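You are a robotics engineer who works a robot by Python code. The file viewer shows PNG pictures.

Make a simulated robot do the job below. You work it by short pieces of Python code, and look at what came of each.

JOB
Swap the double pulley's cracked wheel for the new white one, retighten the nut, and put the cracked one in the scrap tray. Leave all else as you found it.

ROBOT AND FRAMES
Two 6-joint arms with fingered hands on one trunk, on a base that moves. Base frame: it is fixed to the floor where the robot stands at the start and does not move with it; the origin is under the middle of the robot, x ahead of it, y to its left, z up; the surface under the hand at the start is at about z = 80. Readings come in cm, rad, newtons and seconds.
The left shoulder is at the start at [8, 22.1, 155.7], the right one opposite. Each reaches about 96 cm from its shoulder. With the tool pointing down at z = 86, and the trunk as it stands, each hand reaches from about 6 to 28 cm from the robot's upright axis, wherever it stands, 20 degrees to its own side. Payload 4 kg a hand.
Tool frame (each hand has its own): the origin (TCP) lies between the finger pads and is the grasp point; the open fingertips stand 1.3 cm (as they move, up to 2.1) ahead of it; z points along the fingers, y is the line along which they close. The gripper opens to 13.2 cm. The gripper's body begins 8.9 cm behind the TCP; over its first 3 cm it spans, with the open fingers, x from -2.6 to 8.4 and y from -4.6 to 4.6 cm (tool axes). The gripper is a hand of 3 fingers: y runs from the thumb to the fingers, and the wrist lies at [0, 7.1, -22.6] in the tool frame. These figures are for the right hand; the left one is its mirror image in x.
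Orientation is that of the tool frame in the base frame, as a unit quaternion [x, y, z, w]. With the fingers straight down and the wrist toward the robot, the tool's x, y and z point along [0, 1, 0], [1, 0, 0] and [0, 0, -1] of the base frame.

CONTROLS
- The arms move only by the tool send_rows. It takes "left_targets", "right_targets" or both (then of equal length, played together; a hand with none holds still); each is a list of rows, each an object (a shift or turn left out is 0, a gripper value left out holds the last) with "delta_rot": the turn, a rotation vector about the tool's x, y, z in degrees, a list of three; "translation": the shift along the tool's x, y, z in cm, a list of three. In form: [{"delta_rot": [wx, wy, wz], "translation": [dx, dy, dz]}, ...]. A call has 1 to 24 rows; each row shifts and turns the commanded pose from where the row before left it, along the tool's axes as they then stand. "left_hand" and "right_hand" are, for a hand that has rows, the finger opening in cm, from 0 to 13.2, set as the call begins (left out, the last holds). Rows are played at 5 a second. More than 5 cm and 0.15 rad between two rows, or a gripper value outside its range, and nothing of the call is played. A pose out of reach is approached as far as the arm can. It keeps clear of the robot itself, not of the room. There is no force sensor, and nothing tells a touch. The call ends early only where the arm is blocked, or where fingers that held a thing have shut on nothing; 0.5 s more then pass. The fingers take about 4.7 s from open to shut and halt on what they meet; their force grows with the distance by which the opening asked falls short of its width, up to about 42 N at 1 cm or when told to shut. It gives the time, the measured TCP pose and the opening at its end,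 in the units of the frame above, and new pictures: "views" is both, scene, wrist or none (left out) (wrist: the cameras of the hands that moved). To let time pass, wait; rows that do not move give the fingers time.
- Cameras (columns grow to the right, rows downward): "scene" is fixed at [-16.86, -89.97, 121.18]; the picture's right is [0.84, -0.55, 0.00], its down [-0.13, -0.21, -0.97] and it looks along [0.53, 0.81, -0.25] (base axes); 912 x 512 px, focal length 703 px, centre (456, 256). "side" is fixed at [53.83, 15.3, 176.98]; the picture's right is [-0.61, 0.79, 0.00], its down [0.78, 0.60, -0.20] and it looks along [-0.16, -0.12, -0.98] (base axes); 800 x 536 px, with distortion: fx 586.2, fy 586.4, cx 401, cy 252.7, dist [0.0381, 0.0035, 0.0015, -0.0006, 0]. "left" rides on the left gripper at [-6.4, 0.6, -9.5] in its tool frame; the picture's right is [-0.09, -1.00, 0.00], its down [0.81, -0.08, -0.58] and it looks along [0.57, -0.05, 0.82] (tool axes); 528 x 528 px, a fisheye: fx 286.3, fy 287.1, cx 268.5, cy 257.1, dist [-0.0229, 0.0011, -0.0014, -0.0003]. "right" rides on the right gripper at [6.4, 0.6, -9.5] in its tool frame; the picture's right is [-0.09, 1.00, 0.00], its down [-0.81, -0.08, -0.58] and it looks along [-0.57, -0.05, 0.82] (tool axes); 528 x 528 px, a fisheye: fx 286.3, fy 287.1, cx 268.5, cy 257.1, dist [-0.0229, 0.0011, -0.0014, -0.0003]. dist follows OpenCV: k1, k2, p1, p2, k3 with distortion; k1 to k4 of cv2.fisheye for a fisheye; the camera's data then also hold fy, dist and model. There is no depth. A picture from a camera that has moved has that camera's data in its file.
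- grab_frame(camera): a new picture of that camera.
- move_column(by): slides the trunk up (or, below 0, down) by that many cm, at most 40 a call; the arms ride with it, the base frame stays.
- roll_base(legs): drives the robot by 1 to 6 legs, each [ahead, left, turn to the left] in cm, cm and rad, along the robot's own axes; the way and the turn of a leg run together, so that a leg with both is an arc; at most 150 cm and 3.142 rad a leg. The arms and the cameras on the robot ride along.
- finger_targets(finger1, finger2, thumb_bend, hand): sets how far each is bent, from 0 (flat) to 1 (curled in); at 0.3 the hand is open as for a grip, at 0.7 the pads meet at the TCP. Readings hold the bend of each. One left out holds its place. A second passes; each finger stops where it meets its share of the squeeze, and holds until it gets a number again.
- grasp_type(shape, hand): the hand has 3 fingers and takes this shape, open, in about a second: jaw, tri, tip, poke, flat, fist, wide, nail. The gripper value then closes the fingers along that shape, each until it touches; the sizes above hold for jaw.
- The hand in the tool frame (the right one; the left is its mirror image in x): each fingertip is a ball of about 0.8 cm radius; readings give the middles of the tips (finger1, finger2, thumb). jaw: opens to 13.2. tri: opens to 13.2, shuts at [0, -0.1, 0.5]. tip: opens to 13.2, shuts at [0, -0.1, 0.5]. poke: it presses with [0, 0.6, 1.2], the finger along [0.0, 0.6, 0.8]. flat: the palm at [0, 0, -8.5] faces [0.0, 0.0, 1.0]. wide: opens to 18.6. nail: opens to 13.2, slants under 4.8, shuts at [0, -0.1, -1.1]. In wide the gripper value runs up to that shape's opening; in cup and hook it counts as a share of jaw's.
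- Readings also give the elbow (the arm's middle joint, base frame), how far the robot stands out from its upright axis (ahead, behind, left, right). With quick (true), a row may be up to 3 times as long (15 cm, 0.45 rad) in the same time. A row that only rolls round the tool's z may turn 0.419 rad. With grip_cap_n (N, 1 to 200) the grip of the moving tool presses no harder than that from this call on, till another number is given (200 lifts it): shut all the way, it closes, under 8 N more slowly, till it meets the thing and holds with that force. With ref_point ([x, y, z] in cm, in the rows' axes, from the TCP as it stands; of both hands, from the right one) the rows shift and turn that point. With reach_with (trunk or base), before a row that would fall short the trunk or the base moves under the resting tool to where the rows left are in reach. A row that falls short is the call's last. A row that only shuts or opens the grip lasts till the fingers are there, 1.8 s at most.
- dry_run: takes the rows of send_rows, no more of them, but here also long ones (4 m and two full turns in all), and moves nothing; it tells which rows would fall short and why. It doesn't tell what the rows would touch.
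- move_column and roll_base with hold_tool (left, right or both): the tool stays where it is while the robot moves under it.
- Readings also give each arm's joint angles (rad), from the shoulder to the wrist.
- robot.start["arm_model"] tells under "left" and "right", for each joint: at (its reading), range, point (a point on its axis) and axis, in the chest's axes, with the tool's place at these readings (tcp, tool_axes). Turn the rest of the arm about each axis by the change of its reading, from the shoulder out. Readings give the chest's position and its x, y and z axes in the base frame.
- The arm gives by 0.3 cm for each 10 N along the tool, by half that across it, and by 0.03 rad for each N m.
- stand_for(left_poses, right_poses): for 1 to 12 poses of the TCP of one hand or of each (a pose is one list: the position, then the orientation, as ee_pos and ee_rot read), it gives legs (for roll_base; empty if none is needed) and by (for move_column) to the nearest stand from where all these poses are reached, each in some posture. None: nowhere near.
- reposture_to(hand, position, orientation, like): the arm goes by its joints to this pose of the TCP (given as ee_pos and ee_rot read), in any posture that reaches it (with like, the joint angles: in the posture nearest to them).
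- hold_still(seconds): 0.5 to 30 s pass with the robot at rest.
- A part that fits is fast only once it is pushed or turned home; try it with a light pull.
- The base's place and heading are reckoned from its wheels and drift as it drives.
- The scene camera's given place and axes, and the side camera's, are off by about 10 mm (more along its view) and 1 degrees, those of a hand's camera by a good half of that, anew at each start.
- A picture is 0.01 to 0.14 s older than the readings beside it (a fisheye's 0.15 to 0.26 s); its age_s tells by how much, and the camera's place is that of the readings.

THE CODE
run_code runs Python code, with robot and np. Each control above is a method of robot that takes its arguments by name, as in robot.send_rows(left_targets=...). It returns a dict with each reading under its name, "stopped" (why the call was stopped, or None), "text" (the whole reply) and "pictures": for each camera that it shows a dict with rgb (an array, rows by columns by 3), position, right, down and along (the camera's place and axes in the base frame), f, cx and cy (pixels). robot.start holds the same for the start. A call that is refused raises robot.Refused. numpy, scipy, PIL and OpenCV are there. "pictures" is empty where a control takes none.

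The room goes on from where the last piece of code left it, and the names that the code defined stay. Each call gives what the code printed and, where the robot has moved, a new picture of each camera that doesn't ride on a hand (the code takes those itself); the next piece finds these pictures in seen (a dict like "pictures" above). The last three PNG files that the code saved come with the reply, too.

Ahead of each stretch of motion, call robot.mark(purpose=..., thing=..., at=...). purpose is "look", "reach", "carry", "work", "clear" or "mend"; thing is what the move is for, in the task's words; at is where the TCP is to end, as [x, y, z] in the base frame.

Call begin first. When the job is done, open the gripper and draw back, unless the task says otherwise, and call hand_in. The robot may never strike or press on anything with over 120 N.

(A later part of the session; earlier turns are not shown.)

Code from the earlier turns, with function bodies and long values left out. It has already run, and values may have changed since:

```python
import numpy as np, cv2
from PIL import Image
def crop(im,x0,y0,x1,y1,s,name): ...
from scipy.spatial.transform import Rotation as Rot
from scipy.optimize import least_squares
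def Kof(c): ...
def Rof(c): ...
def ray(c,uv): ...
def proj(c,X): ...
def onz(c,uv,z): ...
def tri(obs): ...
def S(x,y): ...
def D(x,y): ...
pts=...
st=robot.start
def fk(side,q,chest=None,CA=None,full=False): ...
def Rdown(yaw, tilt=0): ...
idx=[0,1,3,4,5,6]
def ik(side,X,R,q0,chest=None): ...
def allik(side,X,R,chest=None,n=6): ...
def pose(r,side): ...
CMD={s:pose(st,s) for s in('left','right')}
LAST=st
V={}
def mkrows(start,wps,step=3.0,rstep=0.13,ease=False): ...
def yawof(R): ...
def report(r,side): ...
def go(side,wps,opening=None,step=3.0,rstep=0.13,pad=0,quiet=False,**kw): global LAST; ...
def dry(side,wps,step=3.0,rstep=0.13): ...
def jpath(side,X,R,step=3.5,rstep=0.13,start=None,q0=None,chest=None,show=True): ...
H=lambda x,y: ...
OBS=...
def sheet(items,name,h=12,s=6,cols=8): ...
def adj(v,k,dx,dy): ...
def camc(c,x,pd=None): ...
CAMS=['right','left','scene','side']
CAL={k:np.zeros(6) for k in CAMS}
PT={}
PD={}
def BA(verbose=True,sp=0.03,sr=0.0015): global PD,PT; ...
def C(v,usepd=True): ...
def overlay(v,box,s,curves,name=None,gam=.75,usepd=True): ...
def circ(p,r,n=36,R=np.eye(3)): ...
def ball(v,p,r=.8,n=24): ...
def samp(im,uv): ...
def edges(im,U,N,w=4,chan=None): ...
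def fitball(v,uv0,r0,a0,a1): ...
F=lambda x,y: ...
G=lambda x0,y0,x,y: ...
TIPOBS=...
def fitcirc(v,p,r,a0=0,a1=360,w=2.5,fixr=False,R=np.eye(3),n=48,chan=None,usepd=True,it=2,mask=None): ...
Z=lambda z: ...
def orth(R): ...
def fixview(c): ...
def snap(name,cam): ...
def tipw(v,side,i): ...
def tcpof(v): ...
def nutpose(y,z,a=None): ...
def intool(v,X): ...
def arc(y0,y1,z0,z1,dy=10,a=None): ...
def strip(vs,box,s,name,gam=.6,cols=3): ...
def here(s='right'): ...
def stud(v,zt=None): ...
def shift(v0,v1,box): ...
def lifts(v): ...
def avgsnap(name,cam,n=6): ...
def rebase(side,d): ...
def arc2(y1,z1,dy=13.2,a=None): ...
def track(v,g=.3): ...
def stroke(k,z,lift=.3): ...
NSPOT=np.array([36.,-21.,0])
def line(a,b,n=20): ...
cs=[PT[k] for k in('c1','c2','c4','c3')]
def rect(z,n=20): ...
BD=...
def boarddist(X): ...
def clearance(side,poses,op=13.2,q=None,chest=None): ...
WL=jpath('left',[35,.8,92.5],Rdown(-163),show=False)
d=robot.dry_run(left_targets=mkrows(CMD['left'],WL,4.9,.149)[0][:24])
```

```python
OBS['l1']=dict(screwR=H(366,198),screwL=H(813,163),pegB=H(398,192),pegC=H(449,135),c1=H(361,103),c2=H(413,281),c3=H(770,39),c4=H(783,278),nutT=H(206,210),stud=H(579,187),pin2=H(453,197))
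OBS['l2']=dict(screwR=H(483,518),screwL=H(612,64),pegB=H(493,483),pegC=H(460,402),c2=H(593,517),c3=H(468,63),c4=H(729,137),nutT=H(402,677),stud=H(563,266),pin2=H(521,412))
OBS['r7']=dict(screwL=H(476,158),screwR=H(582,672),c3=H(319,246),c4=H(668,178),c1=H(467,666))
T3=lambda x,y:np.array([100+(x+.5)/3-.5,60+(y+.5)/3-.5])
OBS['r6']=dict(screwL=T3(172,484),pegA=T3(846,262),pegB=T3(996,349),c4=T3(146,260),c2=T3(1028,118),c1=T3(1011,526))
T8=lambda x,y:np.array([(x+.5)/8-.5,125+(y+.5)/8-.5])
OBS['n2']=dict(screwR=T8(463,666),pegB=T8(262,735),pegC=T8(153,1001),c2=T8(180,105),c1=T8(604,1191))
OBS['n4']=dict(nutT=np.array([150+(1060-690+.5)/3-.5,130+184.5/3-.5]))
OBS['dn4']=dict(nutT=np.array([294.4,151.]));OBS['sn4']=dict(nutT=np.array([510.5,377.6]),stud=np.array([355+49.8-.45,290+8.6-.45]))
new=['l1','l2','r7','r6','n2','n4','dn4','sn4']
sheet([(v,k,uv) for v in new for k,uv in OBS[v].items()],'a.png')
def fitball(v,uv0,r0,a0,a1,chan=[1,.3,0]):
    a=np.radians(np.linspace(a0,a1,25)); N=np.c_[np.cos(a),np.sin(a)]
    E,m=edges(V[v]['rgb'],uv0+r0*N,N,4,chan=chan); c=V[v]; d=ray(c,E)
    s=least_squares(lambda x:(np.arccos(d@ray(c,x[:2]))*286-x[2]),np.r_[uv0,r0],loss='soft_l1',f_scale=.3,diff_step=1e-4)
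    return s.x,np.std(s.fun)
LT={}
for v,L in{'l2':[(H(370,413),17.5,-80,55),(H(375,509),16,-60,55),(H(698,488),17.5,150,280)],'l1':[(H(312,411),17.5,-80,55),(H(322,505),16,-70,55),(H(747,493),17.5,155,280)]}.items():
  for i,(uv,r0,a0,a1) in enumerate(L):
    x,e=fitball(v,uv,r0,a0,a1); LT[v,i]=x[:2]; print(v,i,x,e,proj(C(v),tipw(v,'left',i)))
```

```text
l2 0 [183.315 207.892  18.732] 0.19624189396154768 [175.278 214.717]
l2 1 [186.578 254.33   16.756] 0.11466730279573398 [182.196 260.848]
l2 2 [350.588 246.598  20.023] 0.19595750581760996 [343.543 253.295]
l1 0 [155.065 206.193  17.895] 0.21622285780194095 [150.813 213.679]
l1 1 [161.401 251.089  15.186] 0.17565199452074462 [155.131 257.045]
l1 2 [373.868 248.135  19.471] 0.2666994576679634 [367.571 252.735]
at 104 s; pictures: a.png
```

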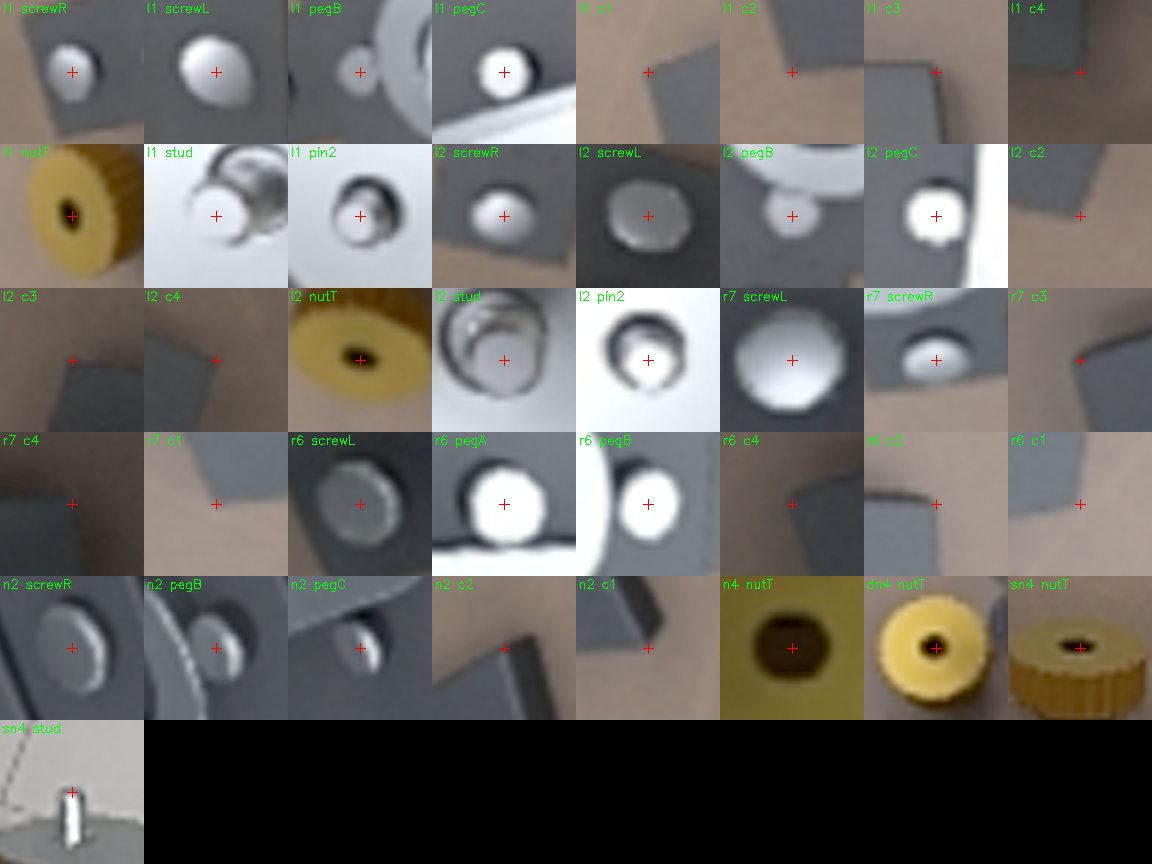

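```python
for a in [('l1','screwR',-1,0),('l1','c1',-1,-1),('l1','c2',-3,-3),('l1','c3',-3,-3),('l1','nutT',-3,-2),('l1','stud',2,-1),('l1','pin2',-2,2),('l2','screwL',1,-1),('l2','pegB',1,-3),('l2','pegC',0,-2),('l2','nutT',0,-2),('l2','stud',0,2),('l2','pin2',1,2),('r7','screwL',-2,2),('r7','c3',-3,5),('r7','c4',3,2),('r6','pegA',2,1),('r6','screwL',0,-1),('r6','c4',-2,0),('n2','pegC',-1,-2),('n4','nutT',0,-1),('dn4','nutT',-2,-1),('sn4','nutT',-3,-2),('sn4','stud',0,1)]: adj(*a)
for (v,i),uv in LT.items(): TIPOBS.append((v,'left',i,uv,1.2))
BA(sp=.06,sr=.0015)
for v in('l1','l2','r7','r6','n2'): print(v,tcpof(v)[0],V[v]['tcp'][0])
print(CMD['left'][0])
ST=PT['stud'].copy();PN=PT['pin2'].copy(); print(np.linalg.norm((ST-PN)[:2]),np.degrees(np.arctan2(*(PN-ST)[1::-1])))
for z in(84.9,85.0,85.1):
  for v in('l1','l2'):
    print(z,v,'axhole',fitcirc(v,np.r_[ST[:2],z],.53,w=1.5,chan=[1,1,1]),'pinhole',fitcirc(v,np.r_[PN[:2],z],.45,w=1.5,chan=[1,1,1]))
    print('     big',fitcirc(v,np.r_[ST[:2],z],2.15,15,185,w=3,chan=[0,-1,-1]),'small',fitcirc(v,np.r_[PN[:2],z],1.55,-160,0,w=2))
for v in('l1','l2'): print(v,'wheel',fitcirc(v,np.r_[ST[:2],84.4],2.85,-20,220,w=2.5,chan=[-1,0,1]))
```

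```text
rms 1.0884043649764796
right [ 0.663 -0.355 -0.666] [-0.757 -0.308  0.504] +- [0.035 0.031 0.041] [0.11  0.115 0.085]
left [-0.144  0.263 -0.292] [-0.136  0.791 -0.14 ] +- [0.049 0.039 0.05 ] [0.15  0.169 0.127]
scene [-0.615  0.018  1.019] [-0.561  0.215  0.857] +- [0.305 0.382 0.17 ] [0.199 0.158 0.099]
side [ 0.066  0.226 -0.145] [-0.268  0.17   0.209] +- [0.519 0.523 0.259] [0.306 0.302 0.142]
c1 [31.561 -8.389 80.592] [0.039 0.038 0.052]
c2 [41.302 -6.759 80.563] [0.034 0.033 0.051]
c3 [28.604  9.275 80.591] [0.041 0.039 0.054]
c4 [38.354 10.914 80.588] [0.037 0.036 0.053]
eye [35.921 -4.459 81.135] [0.038 0.034 0.064]
nut [34.487  4.23  86.659] [0.04  0.038 0.069]
nutT [ 36.042 -20.939  81.652] [0.051 0.054 0.065]
pegA [37.805 -2.708 81.027] [0.034 0.032 0.054]
pegB [36.24  -6.495 81.026] [0.034 0.034 0.051]
pegC [33.526 -3.431 81.021] [0.035 0.034 0.053]
pin [35.329 -0.907 85.277] [0.041 0.033 0.079]
pin2 [35.339 -1.101 85.139] [0.064 0.121 0.232]
screwL [33.252 11.352 80.657] [0.039 0.038 0.055]
screwR [36.618 -8.803 80.669] [0.035 0.035 0.051]
stud [34.378  4.111 86.235] [0.038 0.038 0.072]
r1 [ 0.069 -0.101 -0.016] [-0.095 -0.122  0.058] maxres 0.52
r2 [ 0.126 -0.036  0.07 ] [ 0.035 -0.078  0.158] maxres 0.6
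r3 [-0.     0.077 -0.003] [0.062 0.039 0.057] maxres 0.55
right0 [-0.008  0.025  0.011] [ 0.023  0.019 -0.04 ] maxres 0.86
left0 [-0.085 -0.024 -0.01 ] [-0.022  0.074 -0.049] maxres 0.44
l1 [-0.028 -0.03   0.005] [ 0.081  0.007 -0.217] maxres 0.46
l2 [-0.116 -0.059  0.009] [-0.223  0.083  1.129] maxres 0.55
r7 [ 0.107  0.04  -0.012] [-0.082 -0.064 -0.435] maxres 0.83
r6 [-0.006  0.024 -0.065] [ 0.032  0.008 -0.076] maxres 0.74
n2 [0.006 0.051 0.01 ] [ 0.051 -0.036  0.024] maxres 0.72
n4 [-0.003 -0.019  0.002] [-0.012  0.002  0.005] maxres 0.04
l1 [38.205  6.412 95.537] [38.247  6.463 95.538]
l2 [35.058  0.701 92.592] [35.074  0.747 92.564]
r7 [34.131  4.242 86.666] [34.067  4.211 86.668]
r6 [34.397  4.554 86.655] [34.404  4.514 86.719]
n2 [ 35.835 -20.886  83.448] [ 35.823 -20.943  83.442]
[35.029  0.779 92.526]
5.30007118483222 -79.55268653407398
84.9 l1 axhole (array([34.333,  4.119, 84.9  ]), np.float64(0.5827096089764648), np.float64(0.00655406806829284)) pinhole (array([35.338, -1.1  , 84.9  ]), np.float64(0.4984664082202403), np.float64(0.01422619303394515))
     big (array([34.329,  4.114, 84.9  ]), np.float64(2.1761086544973383), np.float64(0.0010657499345125832)) small (array([35.311, -1.058, 84.9  ]), np.float64(1.5694723289244277), np.float64(0.006292529099805266))
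84.9 l2 axhole (array([34.34 ,  4.086, 84.9  ]), np.float64(0.5849534503650311), np.float64(0.010527772347150244)) pinhole (array([35.308, -1.114, 84.9  ]), np.float64(0.48751996139830545), np.float64(0.015524444186224368))
     big (array([34.356,  4.068, 84.9  ]), np.float64(2.1865408064196807), np.float64(0.0063133850823358095)) small (array([35.269, -1.082, 84.9  ]), np.float64(1.5853100145691508), np.float64(0.022488090228952817))
85.0 l1 axhole (array([34.312,  4.147, 85.   ]), np.float64(0.5797371038225506), np.float64(0.006213141673838796)) pinhole (array([35.313, -1.048, 85.   ]), np.float64(0.49114491235067165), np.float64(0.015589191254008233))
     big (array([34.307,  4.144, 85.   ]), np.float64(2.164931757841046), np.float64(0.005174456865420174)) small (array([35.284, -1.004, 85.   ]), np.float64(1.5573826052239153), np.float64(0.007027644015248247))
85.0 l2 axhole (array([34.337,  4.092, 85.   ]), np.float64(0.587914315638721), np.float64(0.01498532431952504)) pinhole (array([35.295, -1.075, 85.   ]), np.float64(0.48269258014489724), np.float64(0.012369232313840767))
     big (array([34.344,  4.079, 85.   ]), np.float64(2.1751285470215973), np.float64(0.00555935816556774)) small (array([35.252, -1.04 , 85.   ]), np.float64(1.5752400322631577), np.float64(0.020337020198723965))
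85.1 l1 axhole (array([34.44 ,  4.032, 85.1  ]), np.float64(0.5301534414989575), np.float64(0.03612387592780003)) pinhole (array([35.293, -1.008, 85.1  ]), np.float64(0.4884292879907979), np.float64(0.013367720219397389))
     big (array([34.283,  4.175, 85.1  ]), np.float64(2.1532624302992365), np.float64(0.004249964891176461)) small (array([35.258, -0.948, 85.1  ]), np.float64(1.5462732823563512), np.float64(0.006768770688380443))
85.1 l2 axhole (array([34.325,  4.105, 85.1  ]), np.float64(0.5832823031058564), np.float64(0.013757410901751699)) pinhole (array([35.283, -1.039, 85.1  ]), np.float64(0.47617571944693365), np.float64(0.009924852477399021))
     big (array([34.333,  4.094, 85.1  ]), np.float64(2.1620950763181392), np.float64(0.005129287549104022)) small (array([35.239, -0.995, 85.1  ]), np.float64(1.5654764745618708), np.float64(0.02236577671658957))
l1 wheel (array([34.348,  4.122, 84.4  ]), np.float64(2.9266996879480076), np.float64(0.012177669489392251))
l2 wheel (array([34.37 ,  4.073, 84.4  ]), np.float64(2.9205733870312027), np.float64(0.005870398219727013))
at 104 s; pictures: none, as the robot has not moved
```

```python
snap('l2b','left')
for b in[(290,20,325,50),(225,245,260,272),(360,100,400,140),(185,320,220,350)]: print(shift('l2','l2b',b)/.157)
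for v in('l2','l2b','l1','r7'):
    p,R,p2,R2=V[v]['raw']; print(v,p,p2,yawof(R),yawof(R2),V[v]['read']['clock'],V[v]['age_s'], 'fk',fk(V[v]['cam'],V[v]['read'][V[v]['cam']+'_joint angles'])[0],yawof(fk(V[v]['cam'],V[v]['read'][V[v]['cam']+'_joint angles'])[1]))
```

```text
[ 0. -0.]
[0. 0.]
[-0.  0.]
[ 0. -0.]
l2 [35.07  0.75 92.53] [35.077  0.743 92.598] -162.91442018464858 -162.97575550645584 104.3 0.228 fk [35.034  0.667 92.53 ] -163.00055831754653
l2b [35.07  0.75 92.53] [35.077  0.743 92.598] -162.91442018464858 -162.97575550645584 104.3 0.228 fk [35.034  0.667 92.53 ] -163.00055831754653
l1 [38.24  6.41 95.49] [38.255  6.516 95.586] -97.93939113114126 -97.83909451612392 101.6 0.225 fk [38.192  6.285 95.532] -98.00949823793457
r7 [34.07  4.29 86.63] [34.065  4.133 86.707] 5.914752473047506 5.915692470200212 12.8 0.21 fk [33.969  4.086 86.593] 6.009180498244671
at 104 s; pictures: none, as the robot has not moved
```

```python
LAST=robot.hold_still(seconds=.5)
snap('l2c','left')
for b in[(290,20,325,50),(225,245,260,272),(360,100,400,140),(185,320,220,350)]: print(shift('l2','l2c',b)/.157)
print(V['l2c']['raw'][0],V['l2c']['raw'][2],V['l2c']['read']['clock'])
```

```text
[-4.904  0.191]
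[ 2.229 -2.038]
[-2.293  3.121]
[ 4.14  -3.503]
[35.05  0.76 92.52] [35.052  0.753 92.593] 104.8
at 105 s; pictures: scene, side
```

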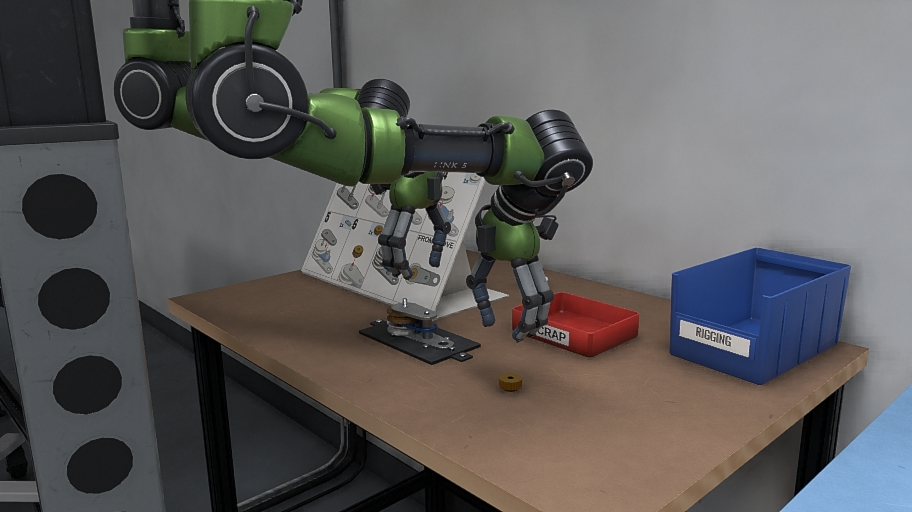

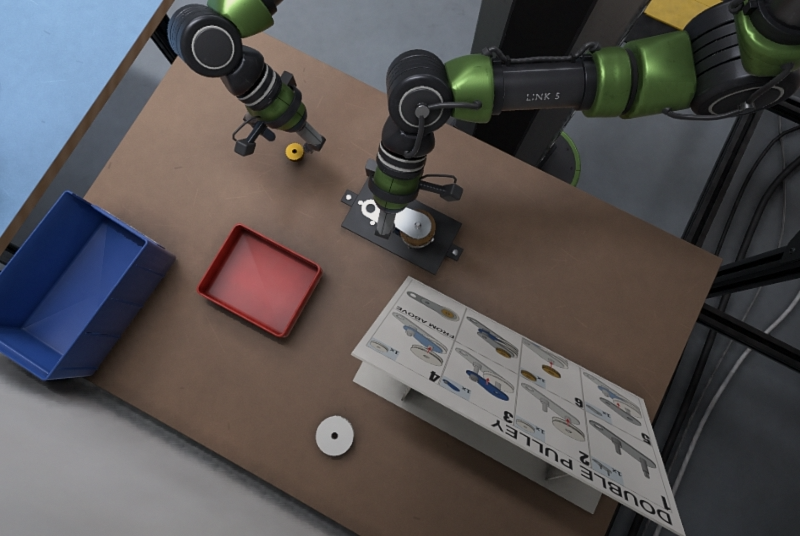

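```python
def trackpt(v0,v1,uv,guess=(0,0),h=7):
    yy,xx=np.mgrid[-h:h+1,-h:h+1]; U=np.stack([xx,yy],-1)+uv
    A=cv2.GaussianBlur(V[v0]['rgb'].astype(float),(0,0),.8);B=cv2.GaussianBlur(V[v1]['rgb'].astype(float),(0,0),.8); a=samp(A,U)
    s=least_squares(lambda x:(samp(B,U+x[:2])*x[2]+x[3]-a).ravel(),[guess[0]+.01,guess[1]+.01,1,0],loss='soft_l1',f_scale=5)
    return uv+s.x[:2]
OBS['l2c']={k:trackpt('l2','l2c',uv,(-4.9+(uv[1]-35)*7.1/223,-(uv[0]-307)*.03)) for k,uv in OBS['l2'].items()}
def tw(a,b): return np.r_[b[0]-a[0],Rot.from_matrix(b[1]@a[1].T).as_rotvec()]
rd=np.radians
LAG={'r1':np.r_[-2.72,1.17,.82,.027,.036,rd(-4.4)],'r2':np.r_[-1.7,1.24,-.6,0,0,rd(-7)],'r3':np.r_[-1.03,.63,-1,0,0,rd(-7)],'l1':tw(WL[11],WL[12]),'l2':tw(WL[-2],WL[-1]),'r6':np.r_[0,0,0,0,0,rd(8)],'r7':np.r_[0,0,0,0,0,rd(13)],'n2':np.r_[.07,-1,-1.75,0,0,rd(-4)],'n4':np.r_[0,.37,2,0,0,0]}
def BA(verbose=True,sp=0.05,sr=0.0015):
    global PT,PD
    names=sorted({k for v in OBS for k in OBS[v] if sum(k in OBS[w] for w in OBS)>1}); hv=[v for v in OBS if V[v]['cam'] in('left','right')]
    X0=[PT[k] if k in PT else tri([(C(v),OBS[v][k]) for v in OBS if k in OBS[v]])[0] for k in names]
    x0=np.r_[np.concatenate([CAL[k] for k in CAMS]),np.ravel(X0),np.zeros(6*len(hv))]
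    Wm={};mu={};dirs={}
    for v in hv:
        S_=np.diag(np.array([sp]*3+[sr]*3)**2); mu[v]=np.zeros(6)
        if v in LAG:
            t=-LAG[v].copy(); t[:3]+=np.cross(t[3:],V[v]['position']-V[v]['tcp'][0]); S_=S_*1.5+np.outer(t,t)*.12**2; mu[v]=.08*t; dirs[v]=t
        Wm[v]=np.linalg.inv(np.linalg.cholesky(S_))
    def un(x): return dict(zip(CAMS,x[:24].reshape(4,6))),dict(zip(names,x[24:24+3*len(names)].reshape(-1,3))),dict(zip(hv,x[24+3*len(names):].reshape(-1,6)))
    def f(x):
        cal,pt,pd=un(x); res=[]
        for v in OBS:
            ks=[k for k in OBS[v] if k in pt]; c=camc(V[v],cal[V[v]['cam']],pd.get(v))
            res.append(((proj(c,[pt[k] for k in ks])-np.array([OBS[v][k] for k in ks]))/.35).ravel())
        for v,s,i,uv,sg in TIPOBS: res.append((proj(camc(V[v],cal[V[v]['cam']]),tipw(v,s,i))-uv)/sg)
        for k in CAMS: res.append(cal[k]/(np.array([.4,.4,.5,.007,.007,.007])*(1 if k in('left','right') else 2)))
        for v in hv: res.append(Wm[v]@(pd[v]-mu[v]))
        for g in (['c1','c2','c3','c4'],['pegA','pegB','pegC'],['screwL','screwR']):
            z=np.array([pt[k][2] for k in g]); res.append((z-z.mean())/.02)
        return np.concatenate(res)
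    s=least_squares(f,x0,loss='soft_l1',f_scale=2.,x_scale='jac'); cal,PT,PD=un(s.x); CAL.update(cal)
    sg=np.sqrt(np.diag(np.linalg.inv(s.jac.T@s.jac))); sc_,sp_,_=un(sg)
    if verbose:
        print('rms',np.sqrt(np.mean(s.fun**2)))
        for k in CAMS: print(k,cal[k][:3],np.degrees(cal[k][3:]),'+-',sc_[k][:3],np.degrees(sc_[k][3:]))
        for k in names: print(k,PT[k],sp_[k])
        for v in hv: print(v,PD[v][:3],np.degrees(PD[v][3:]),'maxres',max(np.abs(proj(C(v),PT[k])-OBS[v][k]).max() for k in OBS[v] if k in PT).round(2))
BA()
print(tcpof('l2c')[0],yawof(tcpof('l2c')[1]),CMD['left'][0])
ST=PT['stud'].copy();PN=PT['pin2'].copy(); print(np.linalg.norm((ST-PN)[:2]),np.degrees(np.arctan2(*(PN-ST)[1::-1])))
for z in(84.8,84.9,85.0):
  for v in('l1','l2c'):
    print(z,v,'axhole',fitcirc(v,np.r_[ST[:2],z]-[.04,0,0],.58,w=1.5,chan=[1,1,1])[:2],'pinhole',fitcirc(v,np.r_[PN[:2],z],.48,w=1.5,chan=[1,1,1])[:2],'big',fitcirc(v,np.r_[ST[:2],z],2.15,15,185,w=3,chan=[0,-1,-1])[:2])
a0=np.r_[ST[:2],0];p0=np.r_[PN[:2],0]
overlay('sn2',(375,290,455,350),16,[circ(a0+Z(84.9),2.18),circ(p0+Z(84.9),1.58),circ(p0+Z(84.5),1.58),circ(a0+Z(84.4),2.92,60),circ(a0+Z(83.0),2.92,60),circ(p0+Z(83.0),1.58),ST,PN],'a.png')
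```

```text
rms 0.6513187603187669
right [ 0.669 -0.373 -0.65 ] [-0.844 -0.357  0.533] +- [0.038 0.032 0.041] [0.116 0.13  0.094]
left [-0.102  0.33  -0.258] [0.142 0.624 0.09 ] +- [0.046 0.035 0.045] [0.12  0.146 0.108]
scene [-0.465 -0.027  0.974] [-0.589  0.139  0.841] +- [0.32  0.381 0.164] [0.197 0.164 0.1  ]
side [ 0.071  0.271 -0.245] [-0.246  0.166  0.162] +- [0.519 0.524 0.259] [0.306 0.302 0.148]
c1 [31.558 -8.405 80.574] [0.04  0.038 0.052]
c2 [41.318 -6.756 80.543] [0.035 0.033 0.052]
c3 [28.59   9.278 80.569] [0.036 0.037 0.055]
c4 [38.346 10.913 80.576] [0.032 0.032 0.053]
eye [35.933 -4.47  81.115] [0.038 0.034 0.065]
nut [34.485  4.223 86.647] [0.037 0.037 0.069]
nutT [ 36.063 -20.975  81.668] [0.056 0.056 0.064]
pegA [37.814 -2.714 81.009] [0.033 0.03  0.054]
pegB [36.251 -6.507 81.009] [0.034 0.033 0.052]
pegC [33.531 -3.443 81.002] [0.033 0.032 0.053]
pin [35.335 -0.918 85.257] [0.04  0.032 0.081]
pin2 [35.332 -1.02  85.238] [0.051 0.101 0.204]
screwL [33.243 11.354 80.642] [0.033 0.035 0.055]
screwR [36.627 -8.818 80.652] [0.036 0.035 0.052]
stud [34.386  4.139 86.23 ] [0.032 0.033 0.072]
r1 [ 0.125 -0.043 -0.011] [-0.13  -0.135  0.25 ] maxres 0.57
r2 [ 0.18  -0.024  0.094] [ 0.035 -0.072  0.401] maxres 0.65
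r3 [0.032 0.064 0.015] [0.04  0.06  0.192] maxres 0.45
right0 [-0.002  0.02   0.007] [ 0.028  0.015 -0.042] maxres 0.86
left0 [-0.039 -0.025 -0.008] [-0.035  0.056 -0.021] maxres 0.31
l1 [-0.032 -0.041  0.004] [-0.039  0.023  0.108] maxres 0.49
l2 [-0.113  0.116 -0.04 ] [-0.793  0.2    1.53 ] maxres 0.59
r7 [ 0.119  0.057 -0.012] [-0.075 -0.051 -0.498] maxres 0.54
r6 [ 0.019  0.012 -0.057] [ 0.052  0.005 -0.033] maxres 0.52
n2 [0.039 0.053 0.026] [ 0.014 -0.101  0.161] maxres 0.63
n4 [-0.016 -0.06  -0.121] [-0.031  0.017  0.012] maxres 0.07
l2c [ 0.001 -0.029  0.014] [-0.027  0.003 -0.011] maxres 0.57
[35.05   0.722 92.573] -162.97175217763407 [35.029  0.779 92.526]
5.245094778541683 -79.61765602081401
84.8 l1 axhole (array([34.368,  4.102, 84.8  ]), np.float64(0.5882088826112074)) pinhole (array([35.353, -1.114, 84.8  ]), np.float64(0.48276802567019095)) big (array([34.366,  4.096, 84.8  ]), np.float64(2.187442208486064))
84.8 l2c axhole (array([34.371,  4.103, 84.8  ]), np.float64(0.6050311499640345)) pinhole (array([35.326, -1.096, 84.8  ]), np.float64(0.48360277683547437)) big (array([34.365,  4.107, 84.8  ]), np.float64(2.1935086741523495))
84.9 l1 axhole (array([34.345,  4.133, 84.9  ]), np.float64(0.5850801511791639)) pinhole (array([35.342, -1.075, 84.9  ]), np.float64(0.49176851933287685)) big (array([34.342,  4.131, 84.9  ]), np.float64(2.1741218384079275))
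84.9 l2c axhole (array([34.359,  4.117, 84.9  ]), np.float64(0.6007121868430304)) pinhole (array([35.31 , -1.056, 84.9  ]), np.float64(0.4785903157902326)) big (array([34.355,  4.12 , 84.9  ]), np.float64(2.1815838768073257))
85.0 l1 axhole (array([34.322,  4.164, 85.   ]), np.float64(0.5818319342780843)) pinhole (array([35.314, -1.021, 85.   ]), np.float64(0.4908044474460085)) big (array([34.319,  4.16 , 85.   ]), np.float64(2.1625173581725297))
85.0 l2c axhole (array([34.349,  4.132, 85.   ]), np.float64(0.5970238988559629)) pinhole (array([35.296, -1.015, 85.   ]), np.float64(0.47517852764014107)) big (array([34.345,  4.133, 85.   ]), np.float64(2.1694371190048543))
at 105 s; pictures: a.png
```

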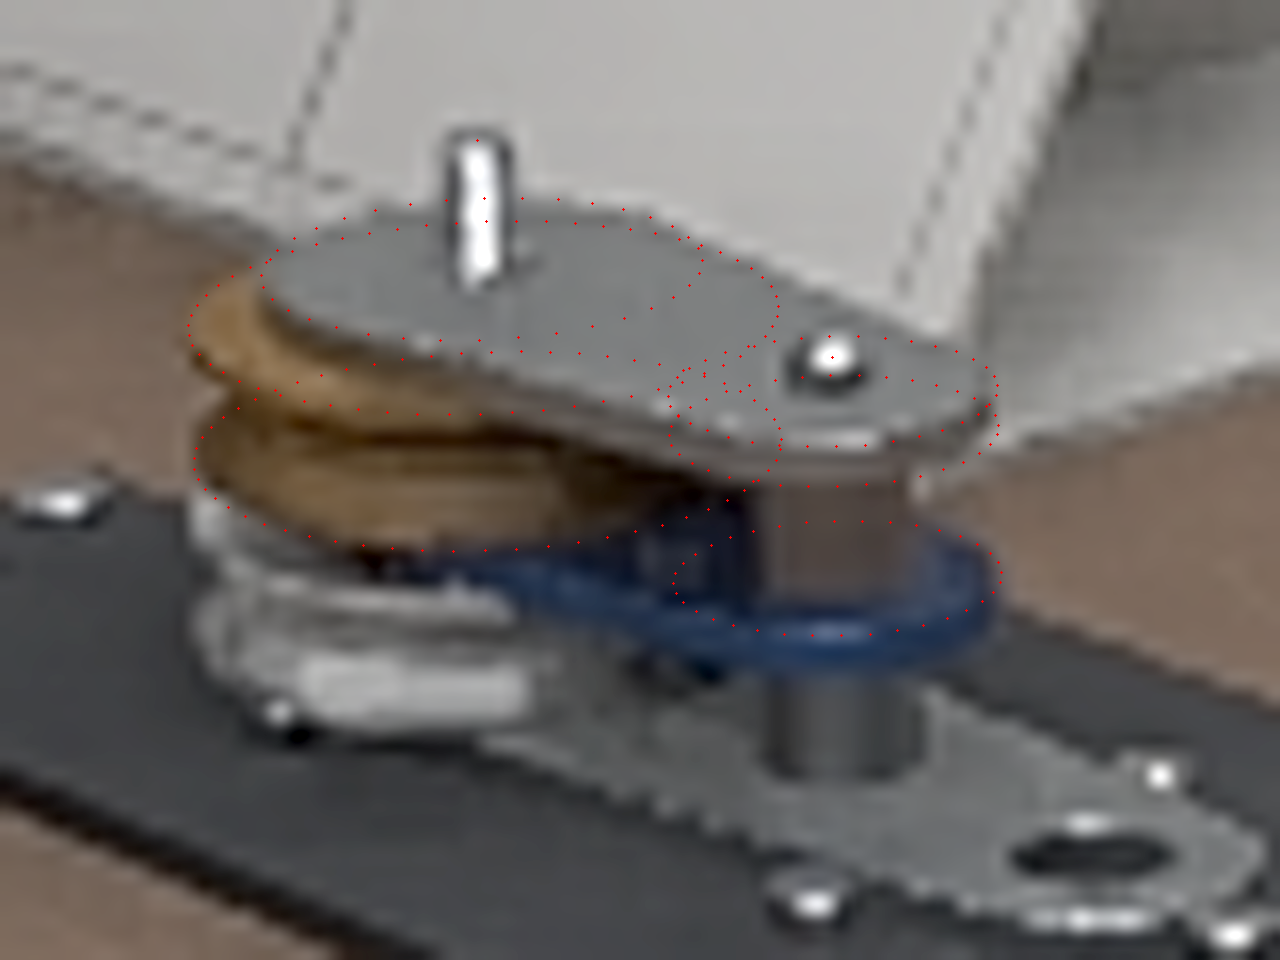

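```python
AH=np.array([34.355,4.12,0]); PH=np.array([35.32,-1.06,0])
RG=Rdown(-162.9); PG=AH+3.9*RG[:,0]+.42*RG[:,1]
rebase('left',[.01,-.03,.03])
robot.mark(purpose='reach',thing='top plate',at=(PG+Z(85.1)).tolist())
go('left',[(PG+Z(88.2),RG,1.5),(PG+Z(85.7),RG,.9),(PG+Z(85.25),RG),(PG+Z(85.1),RG)],opening=5.0,pad=1)
snap('l3','left');snap('sl3','scene');print(V['l3']['tcp'][0]-CMD['left'][0])
overlay('l3',(120,20,420,320),4,[circ(AH+Z(84.9),2.18),circ(PH+Z(84.9),1.58),ST,PN]+[PT[k] for k in('c1','c2','c3','c4','screwR')],'a.png')
overlay('sl3',(375,280,465,350),14,[],'b.png')
```

```text
left t 106.8 stopped None pos [35.09  0.33 85.08] yaw -162.9 err [-0.01   0.061 -0.02 ] [-0.092  0.068 -0.014] open 4.96 bend [0.55, 0.55, 0.55]
   tips [[-1.22, 3.35, 0.61], [1.2, 3.26, 0.65], [-0.03, -3.35, 0.4]] q [-0.867, -0.143, 0.0, 1.517, -0.698, -1.161, -1.761] chest [0.12, -0.08, 155.7]
[ 0.043  0.08  -0.016]
at 107 s; pictures: scene, side, a.png, b.png
```

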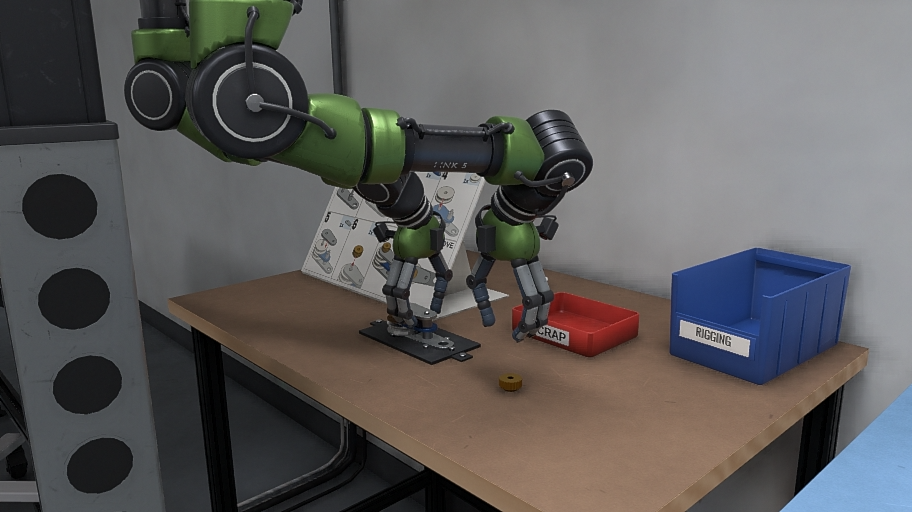

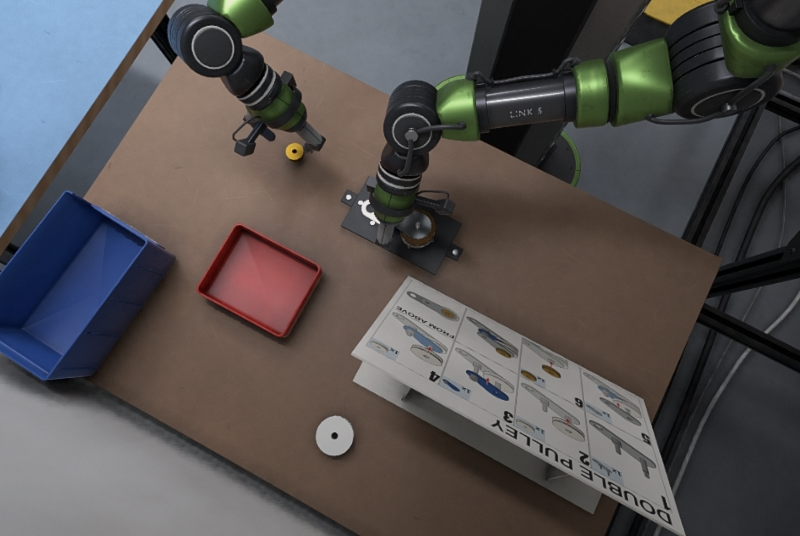

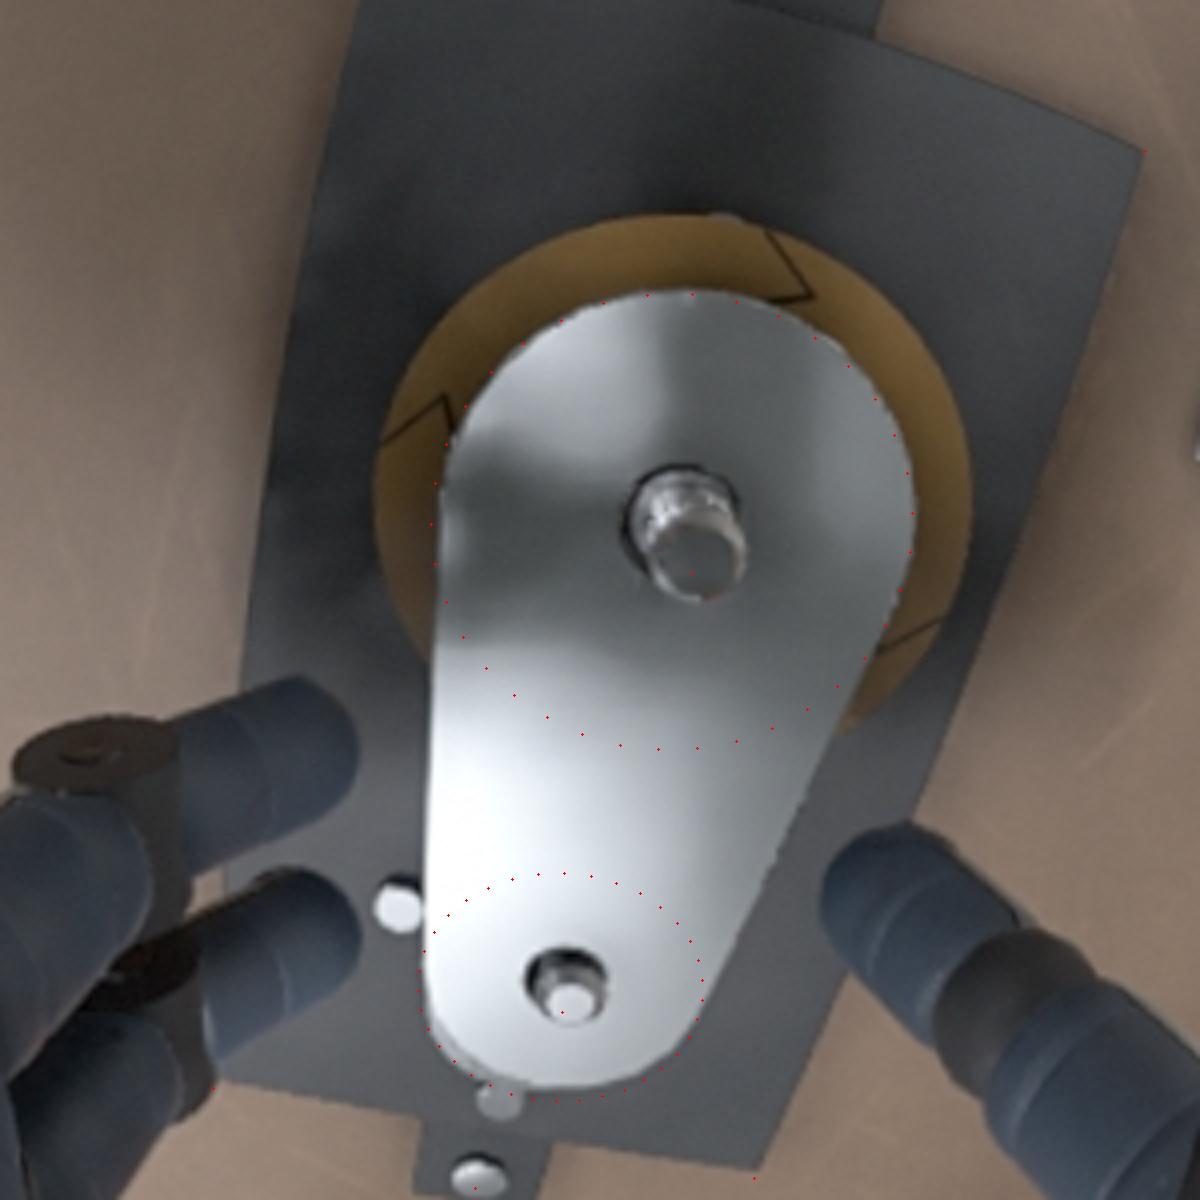

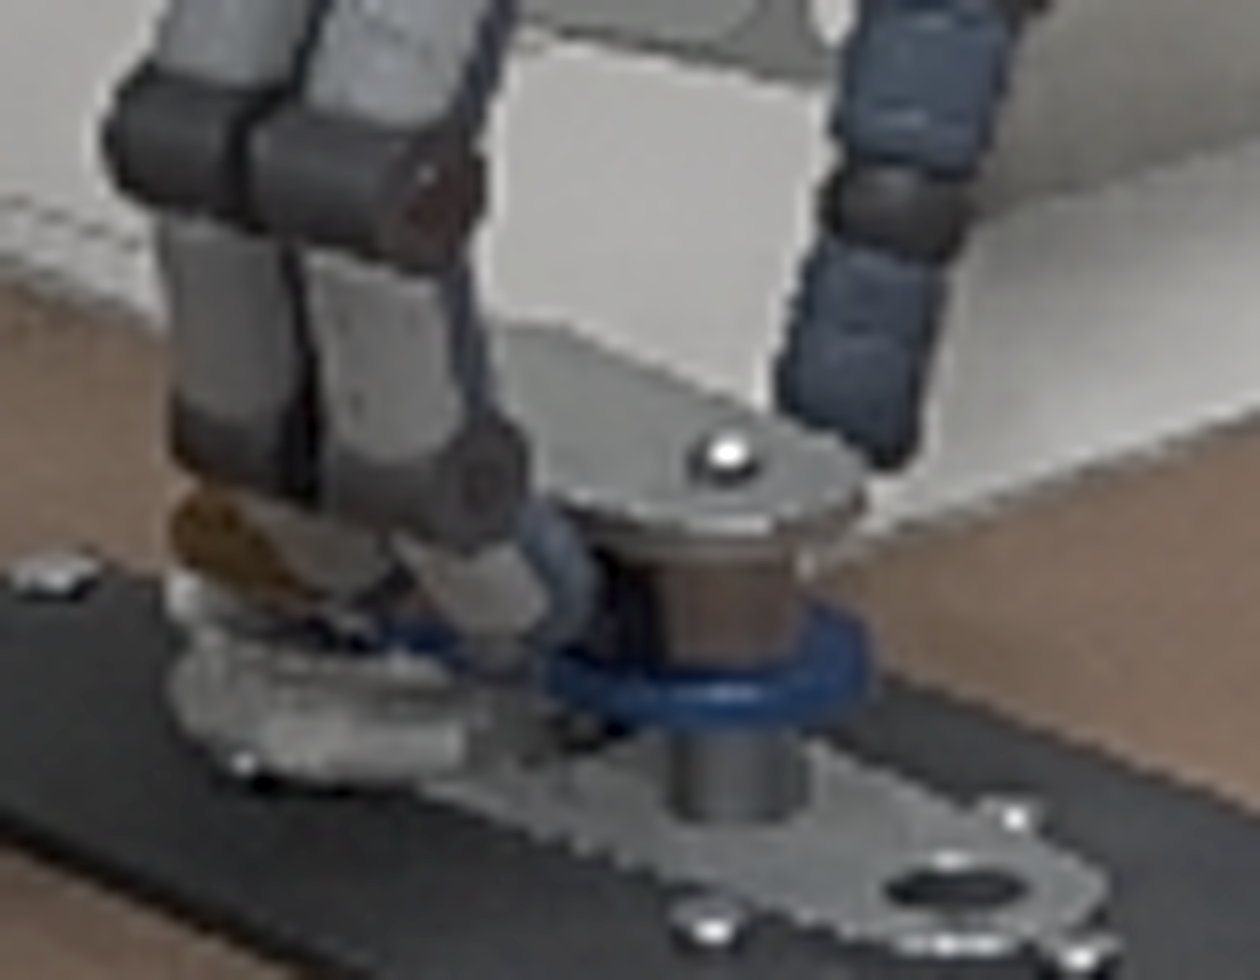

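```python
go('left',[here('left')],opening=2.4,pad=1,grip_cap_n=12)
snap('l4','left');snap('sl4','scene');print(V['l4']['tcp'][0]-CMD['left'][0])
strip(['l3','l4'],(170,50,400,320),3,'a.png',gam=.75)
overlay('sl4',(375,280,465,350),14,[],'b.png')
```

```text
left t 107.9 stopped None pos [35.13  0.31 85.07] yaw -163.0 err [ 0.03   0.041 -0.03 ] [-0.092  0.068 -0.107] open 3.43 bend [0.61, 0.61, 0.59]
   tips [[-1.17, 2.34, 0.62], [1.15, 2.34, 0.48], [0.03, -2.42, 0.3]] q [-0.867, -0.141, 0.0, 1.517, -0.698, -1.159, -1.761] chest [0.14, -0.08, 155.7]
[ 0.078  0.063 -0.024]
at 108 s; pictures: scene, side, a.png, b.png
```

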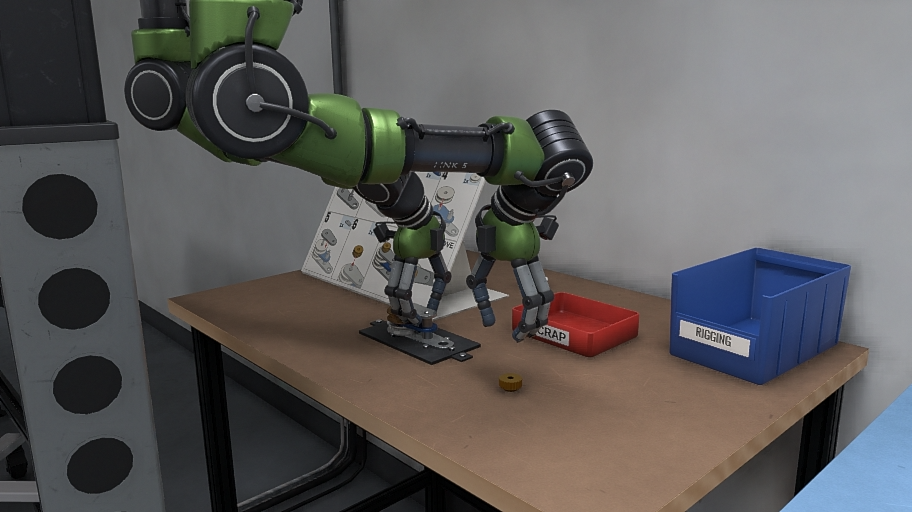

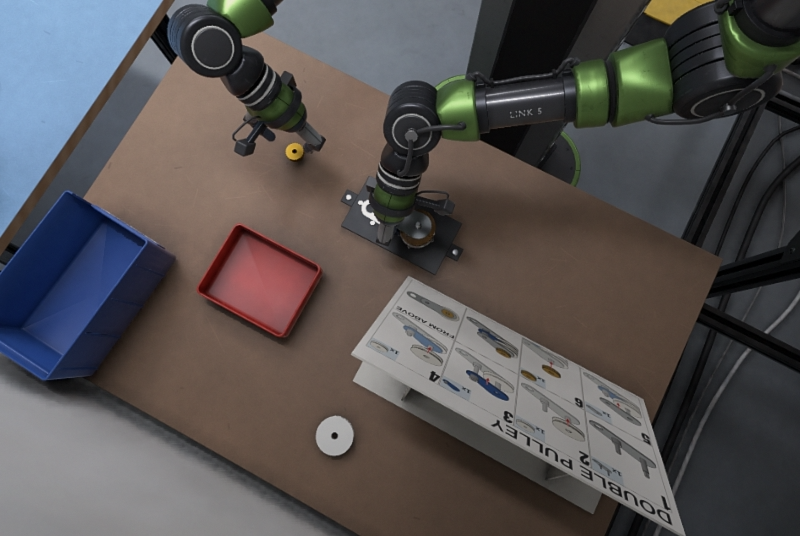

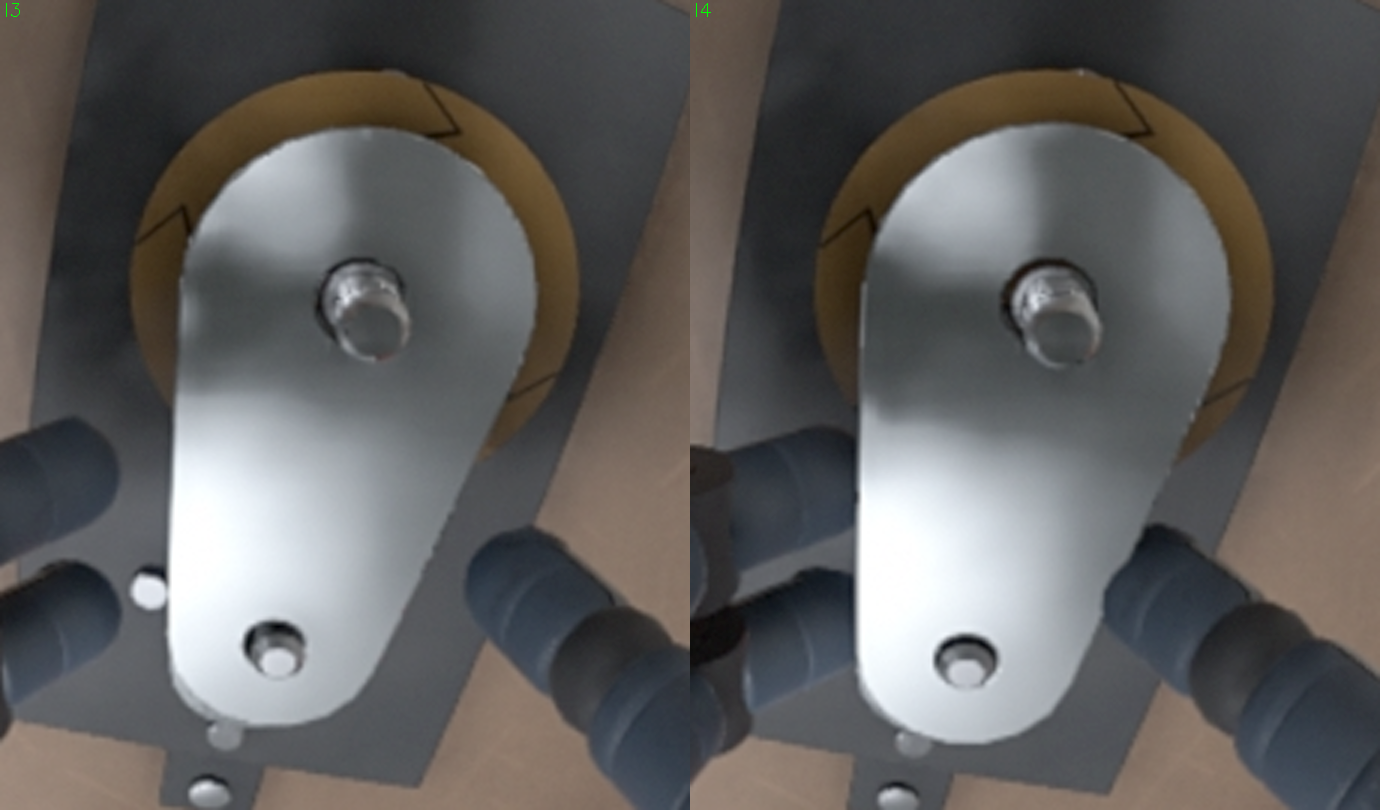

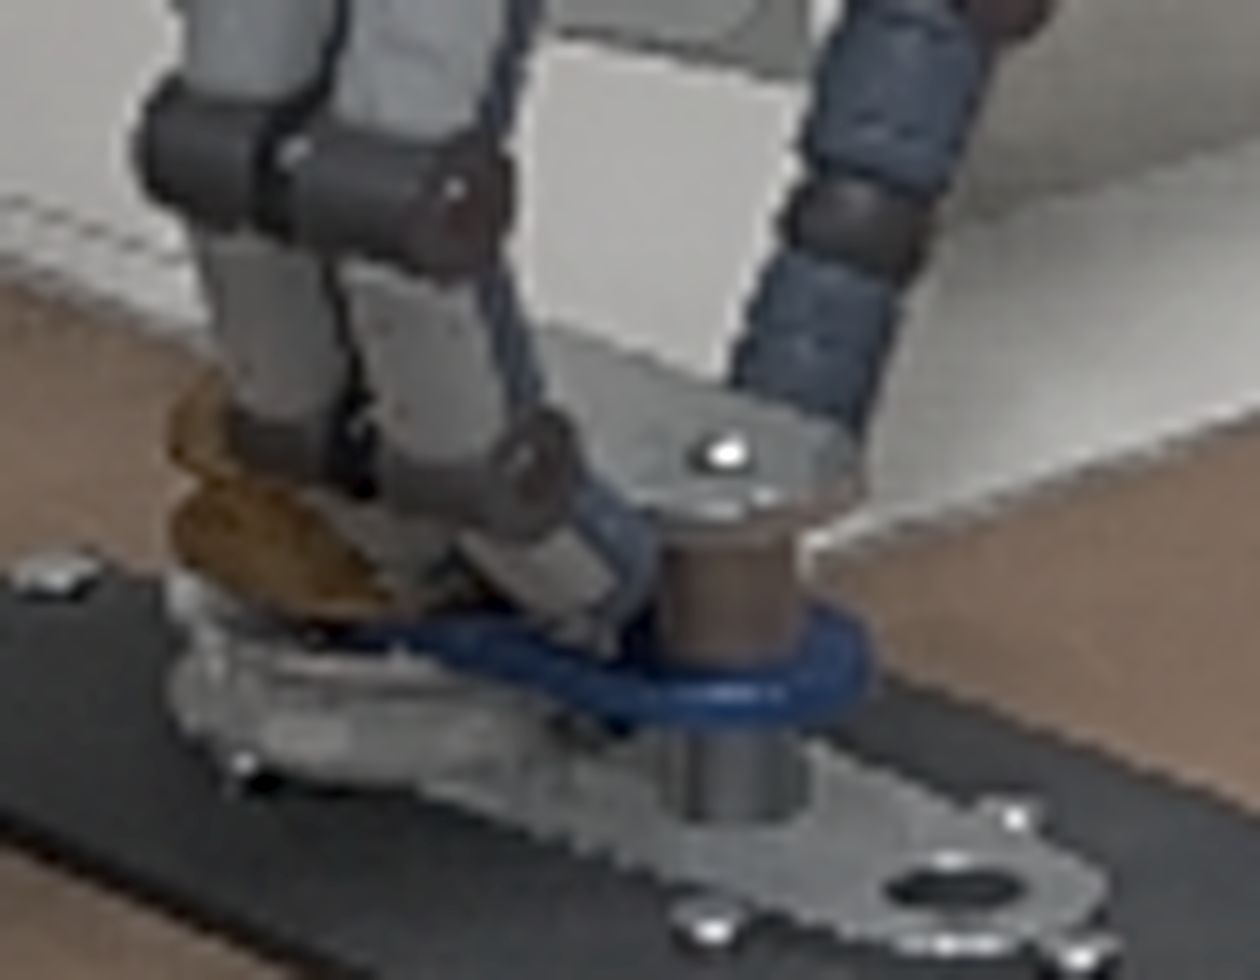

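```python
robot.mark(purpose='carry',thing='top plate',at=[30,24,112])
go('left',[(PG+Z(85.9),RG,.3),(PG+Z(87.3),RG,.5)],pad=1)
snap('l5','left');snap('sl5','scene');print(V['l5']['tcp'][0]-CMD['left'][0]);lifts('sl5')
RB,RS,LL=2.18,1.57,5.25
def plate_model(n=1):
    al=np.arcsin((RB-RS)/LL); P_=[];N_=[]
    for a in np.linspace(np.pi/2-al,1.5*np.pi+al,30): u=np.array([np.cos(a),np.sin(a),0]);P_.append(RB*u);N_.append(u)
    for a in np.linspace(-np.pi/2+al,np.pi/2-al,20): u=np.array([np.cos(a),np.sin(a),0]);P_.append([LL,0,0]+RS*u);N_.append(u)
    for sg in(1,-1):
        u=np.array([np.sin(al),sg*np.cos(al),0])
        for t in np.linspace(.05,.95,15): P_.append((1-t)*RB*u+t*([LL,0,0]+RS*u));N_.append(u)
    return np.array(P_),np.array(N_)
def toolcam(v):
    c=C(v,False); p,R=V[v]['tcp']; Q=R.T@Rof(c); return dict(c,position=R.T@(c['position']-p),right=Q[:,0],down=Q[:,1],along=Q[:,2])
def fitmodel(v,M,N_,t,Q,ws=(6,3,2),prior=(2,2,2,.2,.2,.2),chan=None):
    c=toolcam(v); t=np.array(t,float)
    for w in ws:
        U=proj(c,t+M@Q.T); T_=np.cross([0,0,1.],N_); Tn=proj(c,t+(M+.01*T_)@Q.T)-U; Nn=np.c_[Tn[:,1],-Tn[:,0]]; Nn/=np.linalg.norm(Nn,axis=1,keepdims=True)
        Nn*=np.sign(((proj(c,t+(M+.01*N_)@Q.T)-U)*Nn).sum(1))[:,None]
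        E,m=edges(V[v]['rgb'],U,Nn,w,chan); wt=np.clip(m/20,0.05,1)
        f=lambda x:np.r_[wt*((proj(c,t+x[:3]+M@(Rot.from_rotvec(x[3:]).as_matrix()@Q).T)-E)*Nn).sum(1)/.25,x/np.array(prior)]
        s=least_squares(f,np.zeros(6),loss='cauchy' if w<5 else 'soft_l1'); t=t+s.x[:3];Q=Rot.from_rotvec(s.x[3:]).as_matrix()@Q
    return t,Q,np.median(abs(s.fun))*.25
PM,PNm=plate_model()
Qp=RG.T@Rot.from_euler('z',-79.5,degrees=True).as_matrix(); PL={}
def platefit(v,t=(-3.9,-.42,.1),Q=None):
    t,Q,e=fitmodel(v,PM,PNm,t,Qp if Q is None else Q); PL[v]=(t,Q)
    print(v,'axle hole',t,'pin hole',t+Q@[LL,0,0],'rot',np.degrees(Rot.from_matrix(Q@Qp.T).as_rotvec()),round(e,2)); return t,Q
for v in('l3','l4','l5'): platefit(v)
def pov(v,box=(170,50,400,320),s=3,extra=[]):
    p,R=V[v]['tcp'];t,Q=PL[v]; return overlay(v,box,s,[p+(t+np.vstack([PM,circ([0,0,0],.58,12),circ([LL,0,0],.48,12)])@Q.T)@R.T]+extra,usepd=False)
Image.fromarray(np.hstack([pov('l4'),pov('l5')])).save('a.png')
overlay('sl5',(375,270,465,350),12,[],'b.png')
```

```text
left t 109.6 stopped None pos [35.06  0.26 87.31] yaw -162.9 err [-0.04  -0.009  0.01 ] [-0.092  0.068 -0.014] open 3.4 bend [0.61, 0.61, 0.6]
   tips [[-1.17, 2.34, 0.62], [1.15, 2.34, 0.48], [0.03, -2.42, 0.3]] q [-0.867, -0.159, 0.0, 1.599, -0.682, -1.211, -1.805] chest [0.12, -0.07, 155.7]
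[-0.028 -0.034 -0.04 ]
sl5 nut [0.45 0.01] wheels [-0.05 -0.07] pin end [ 0.06 -0.04] eye [ 0.01 -0.02]
l3 axle hole [-3.866 -0.422  0.37 ] pin hole [1.347 0.199 0.379] rot [ 0.418 -0.051  0.19 ] 0.19
l4 axle hole [-3.921 -0.379  0.035] pin hole [ 1.299  0.166 -0.061] rot [ 0.396  1.101 -0.644] 0.19
l5 axle hole [-3.938 -0.347  0.11 ] pin hole [ 1.286  0.156 -0.038] rot [-0.085  1.621 -1.106] 0.18
at 110 s; pictures: scene, side, a.png, b.png
```

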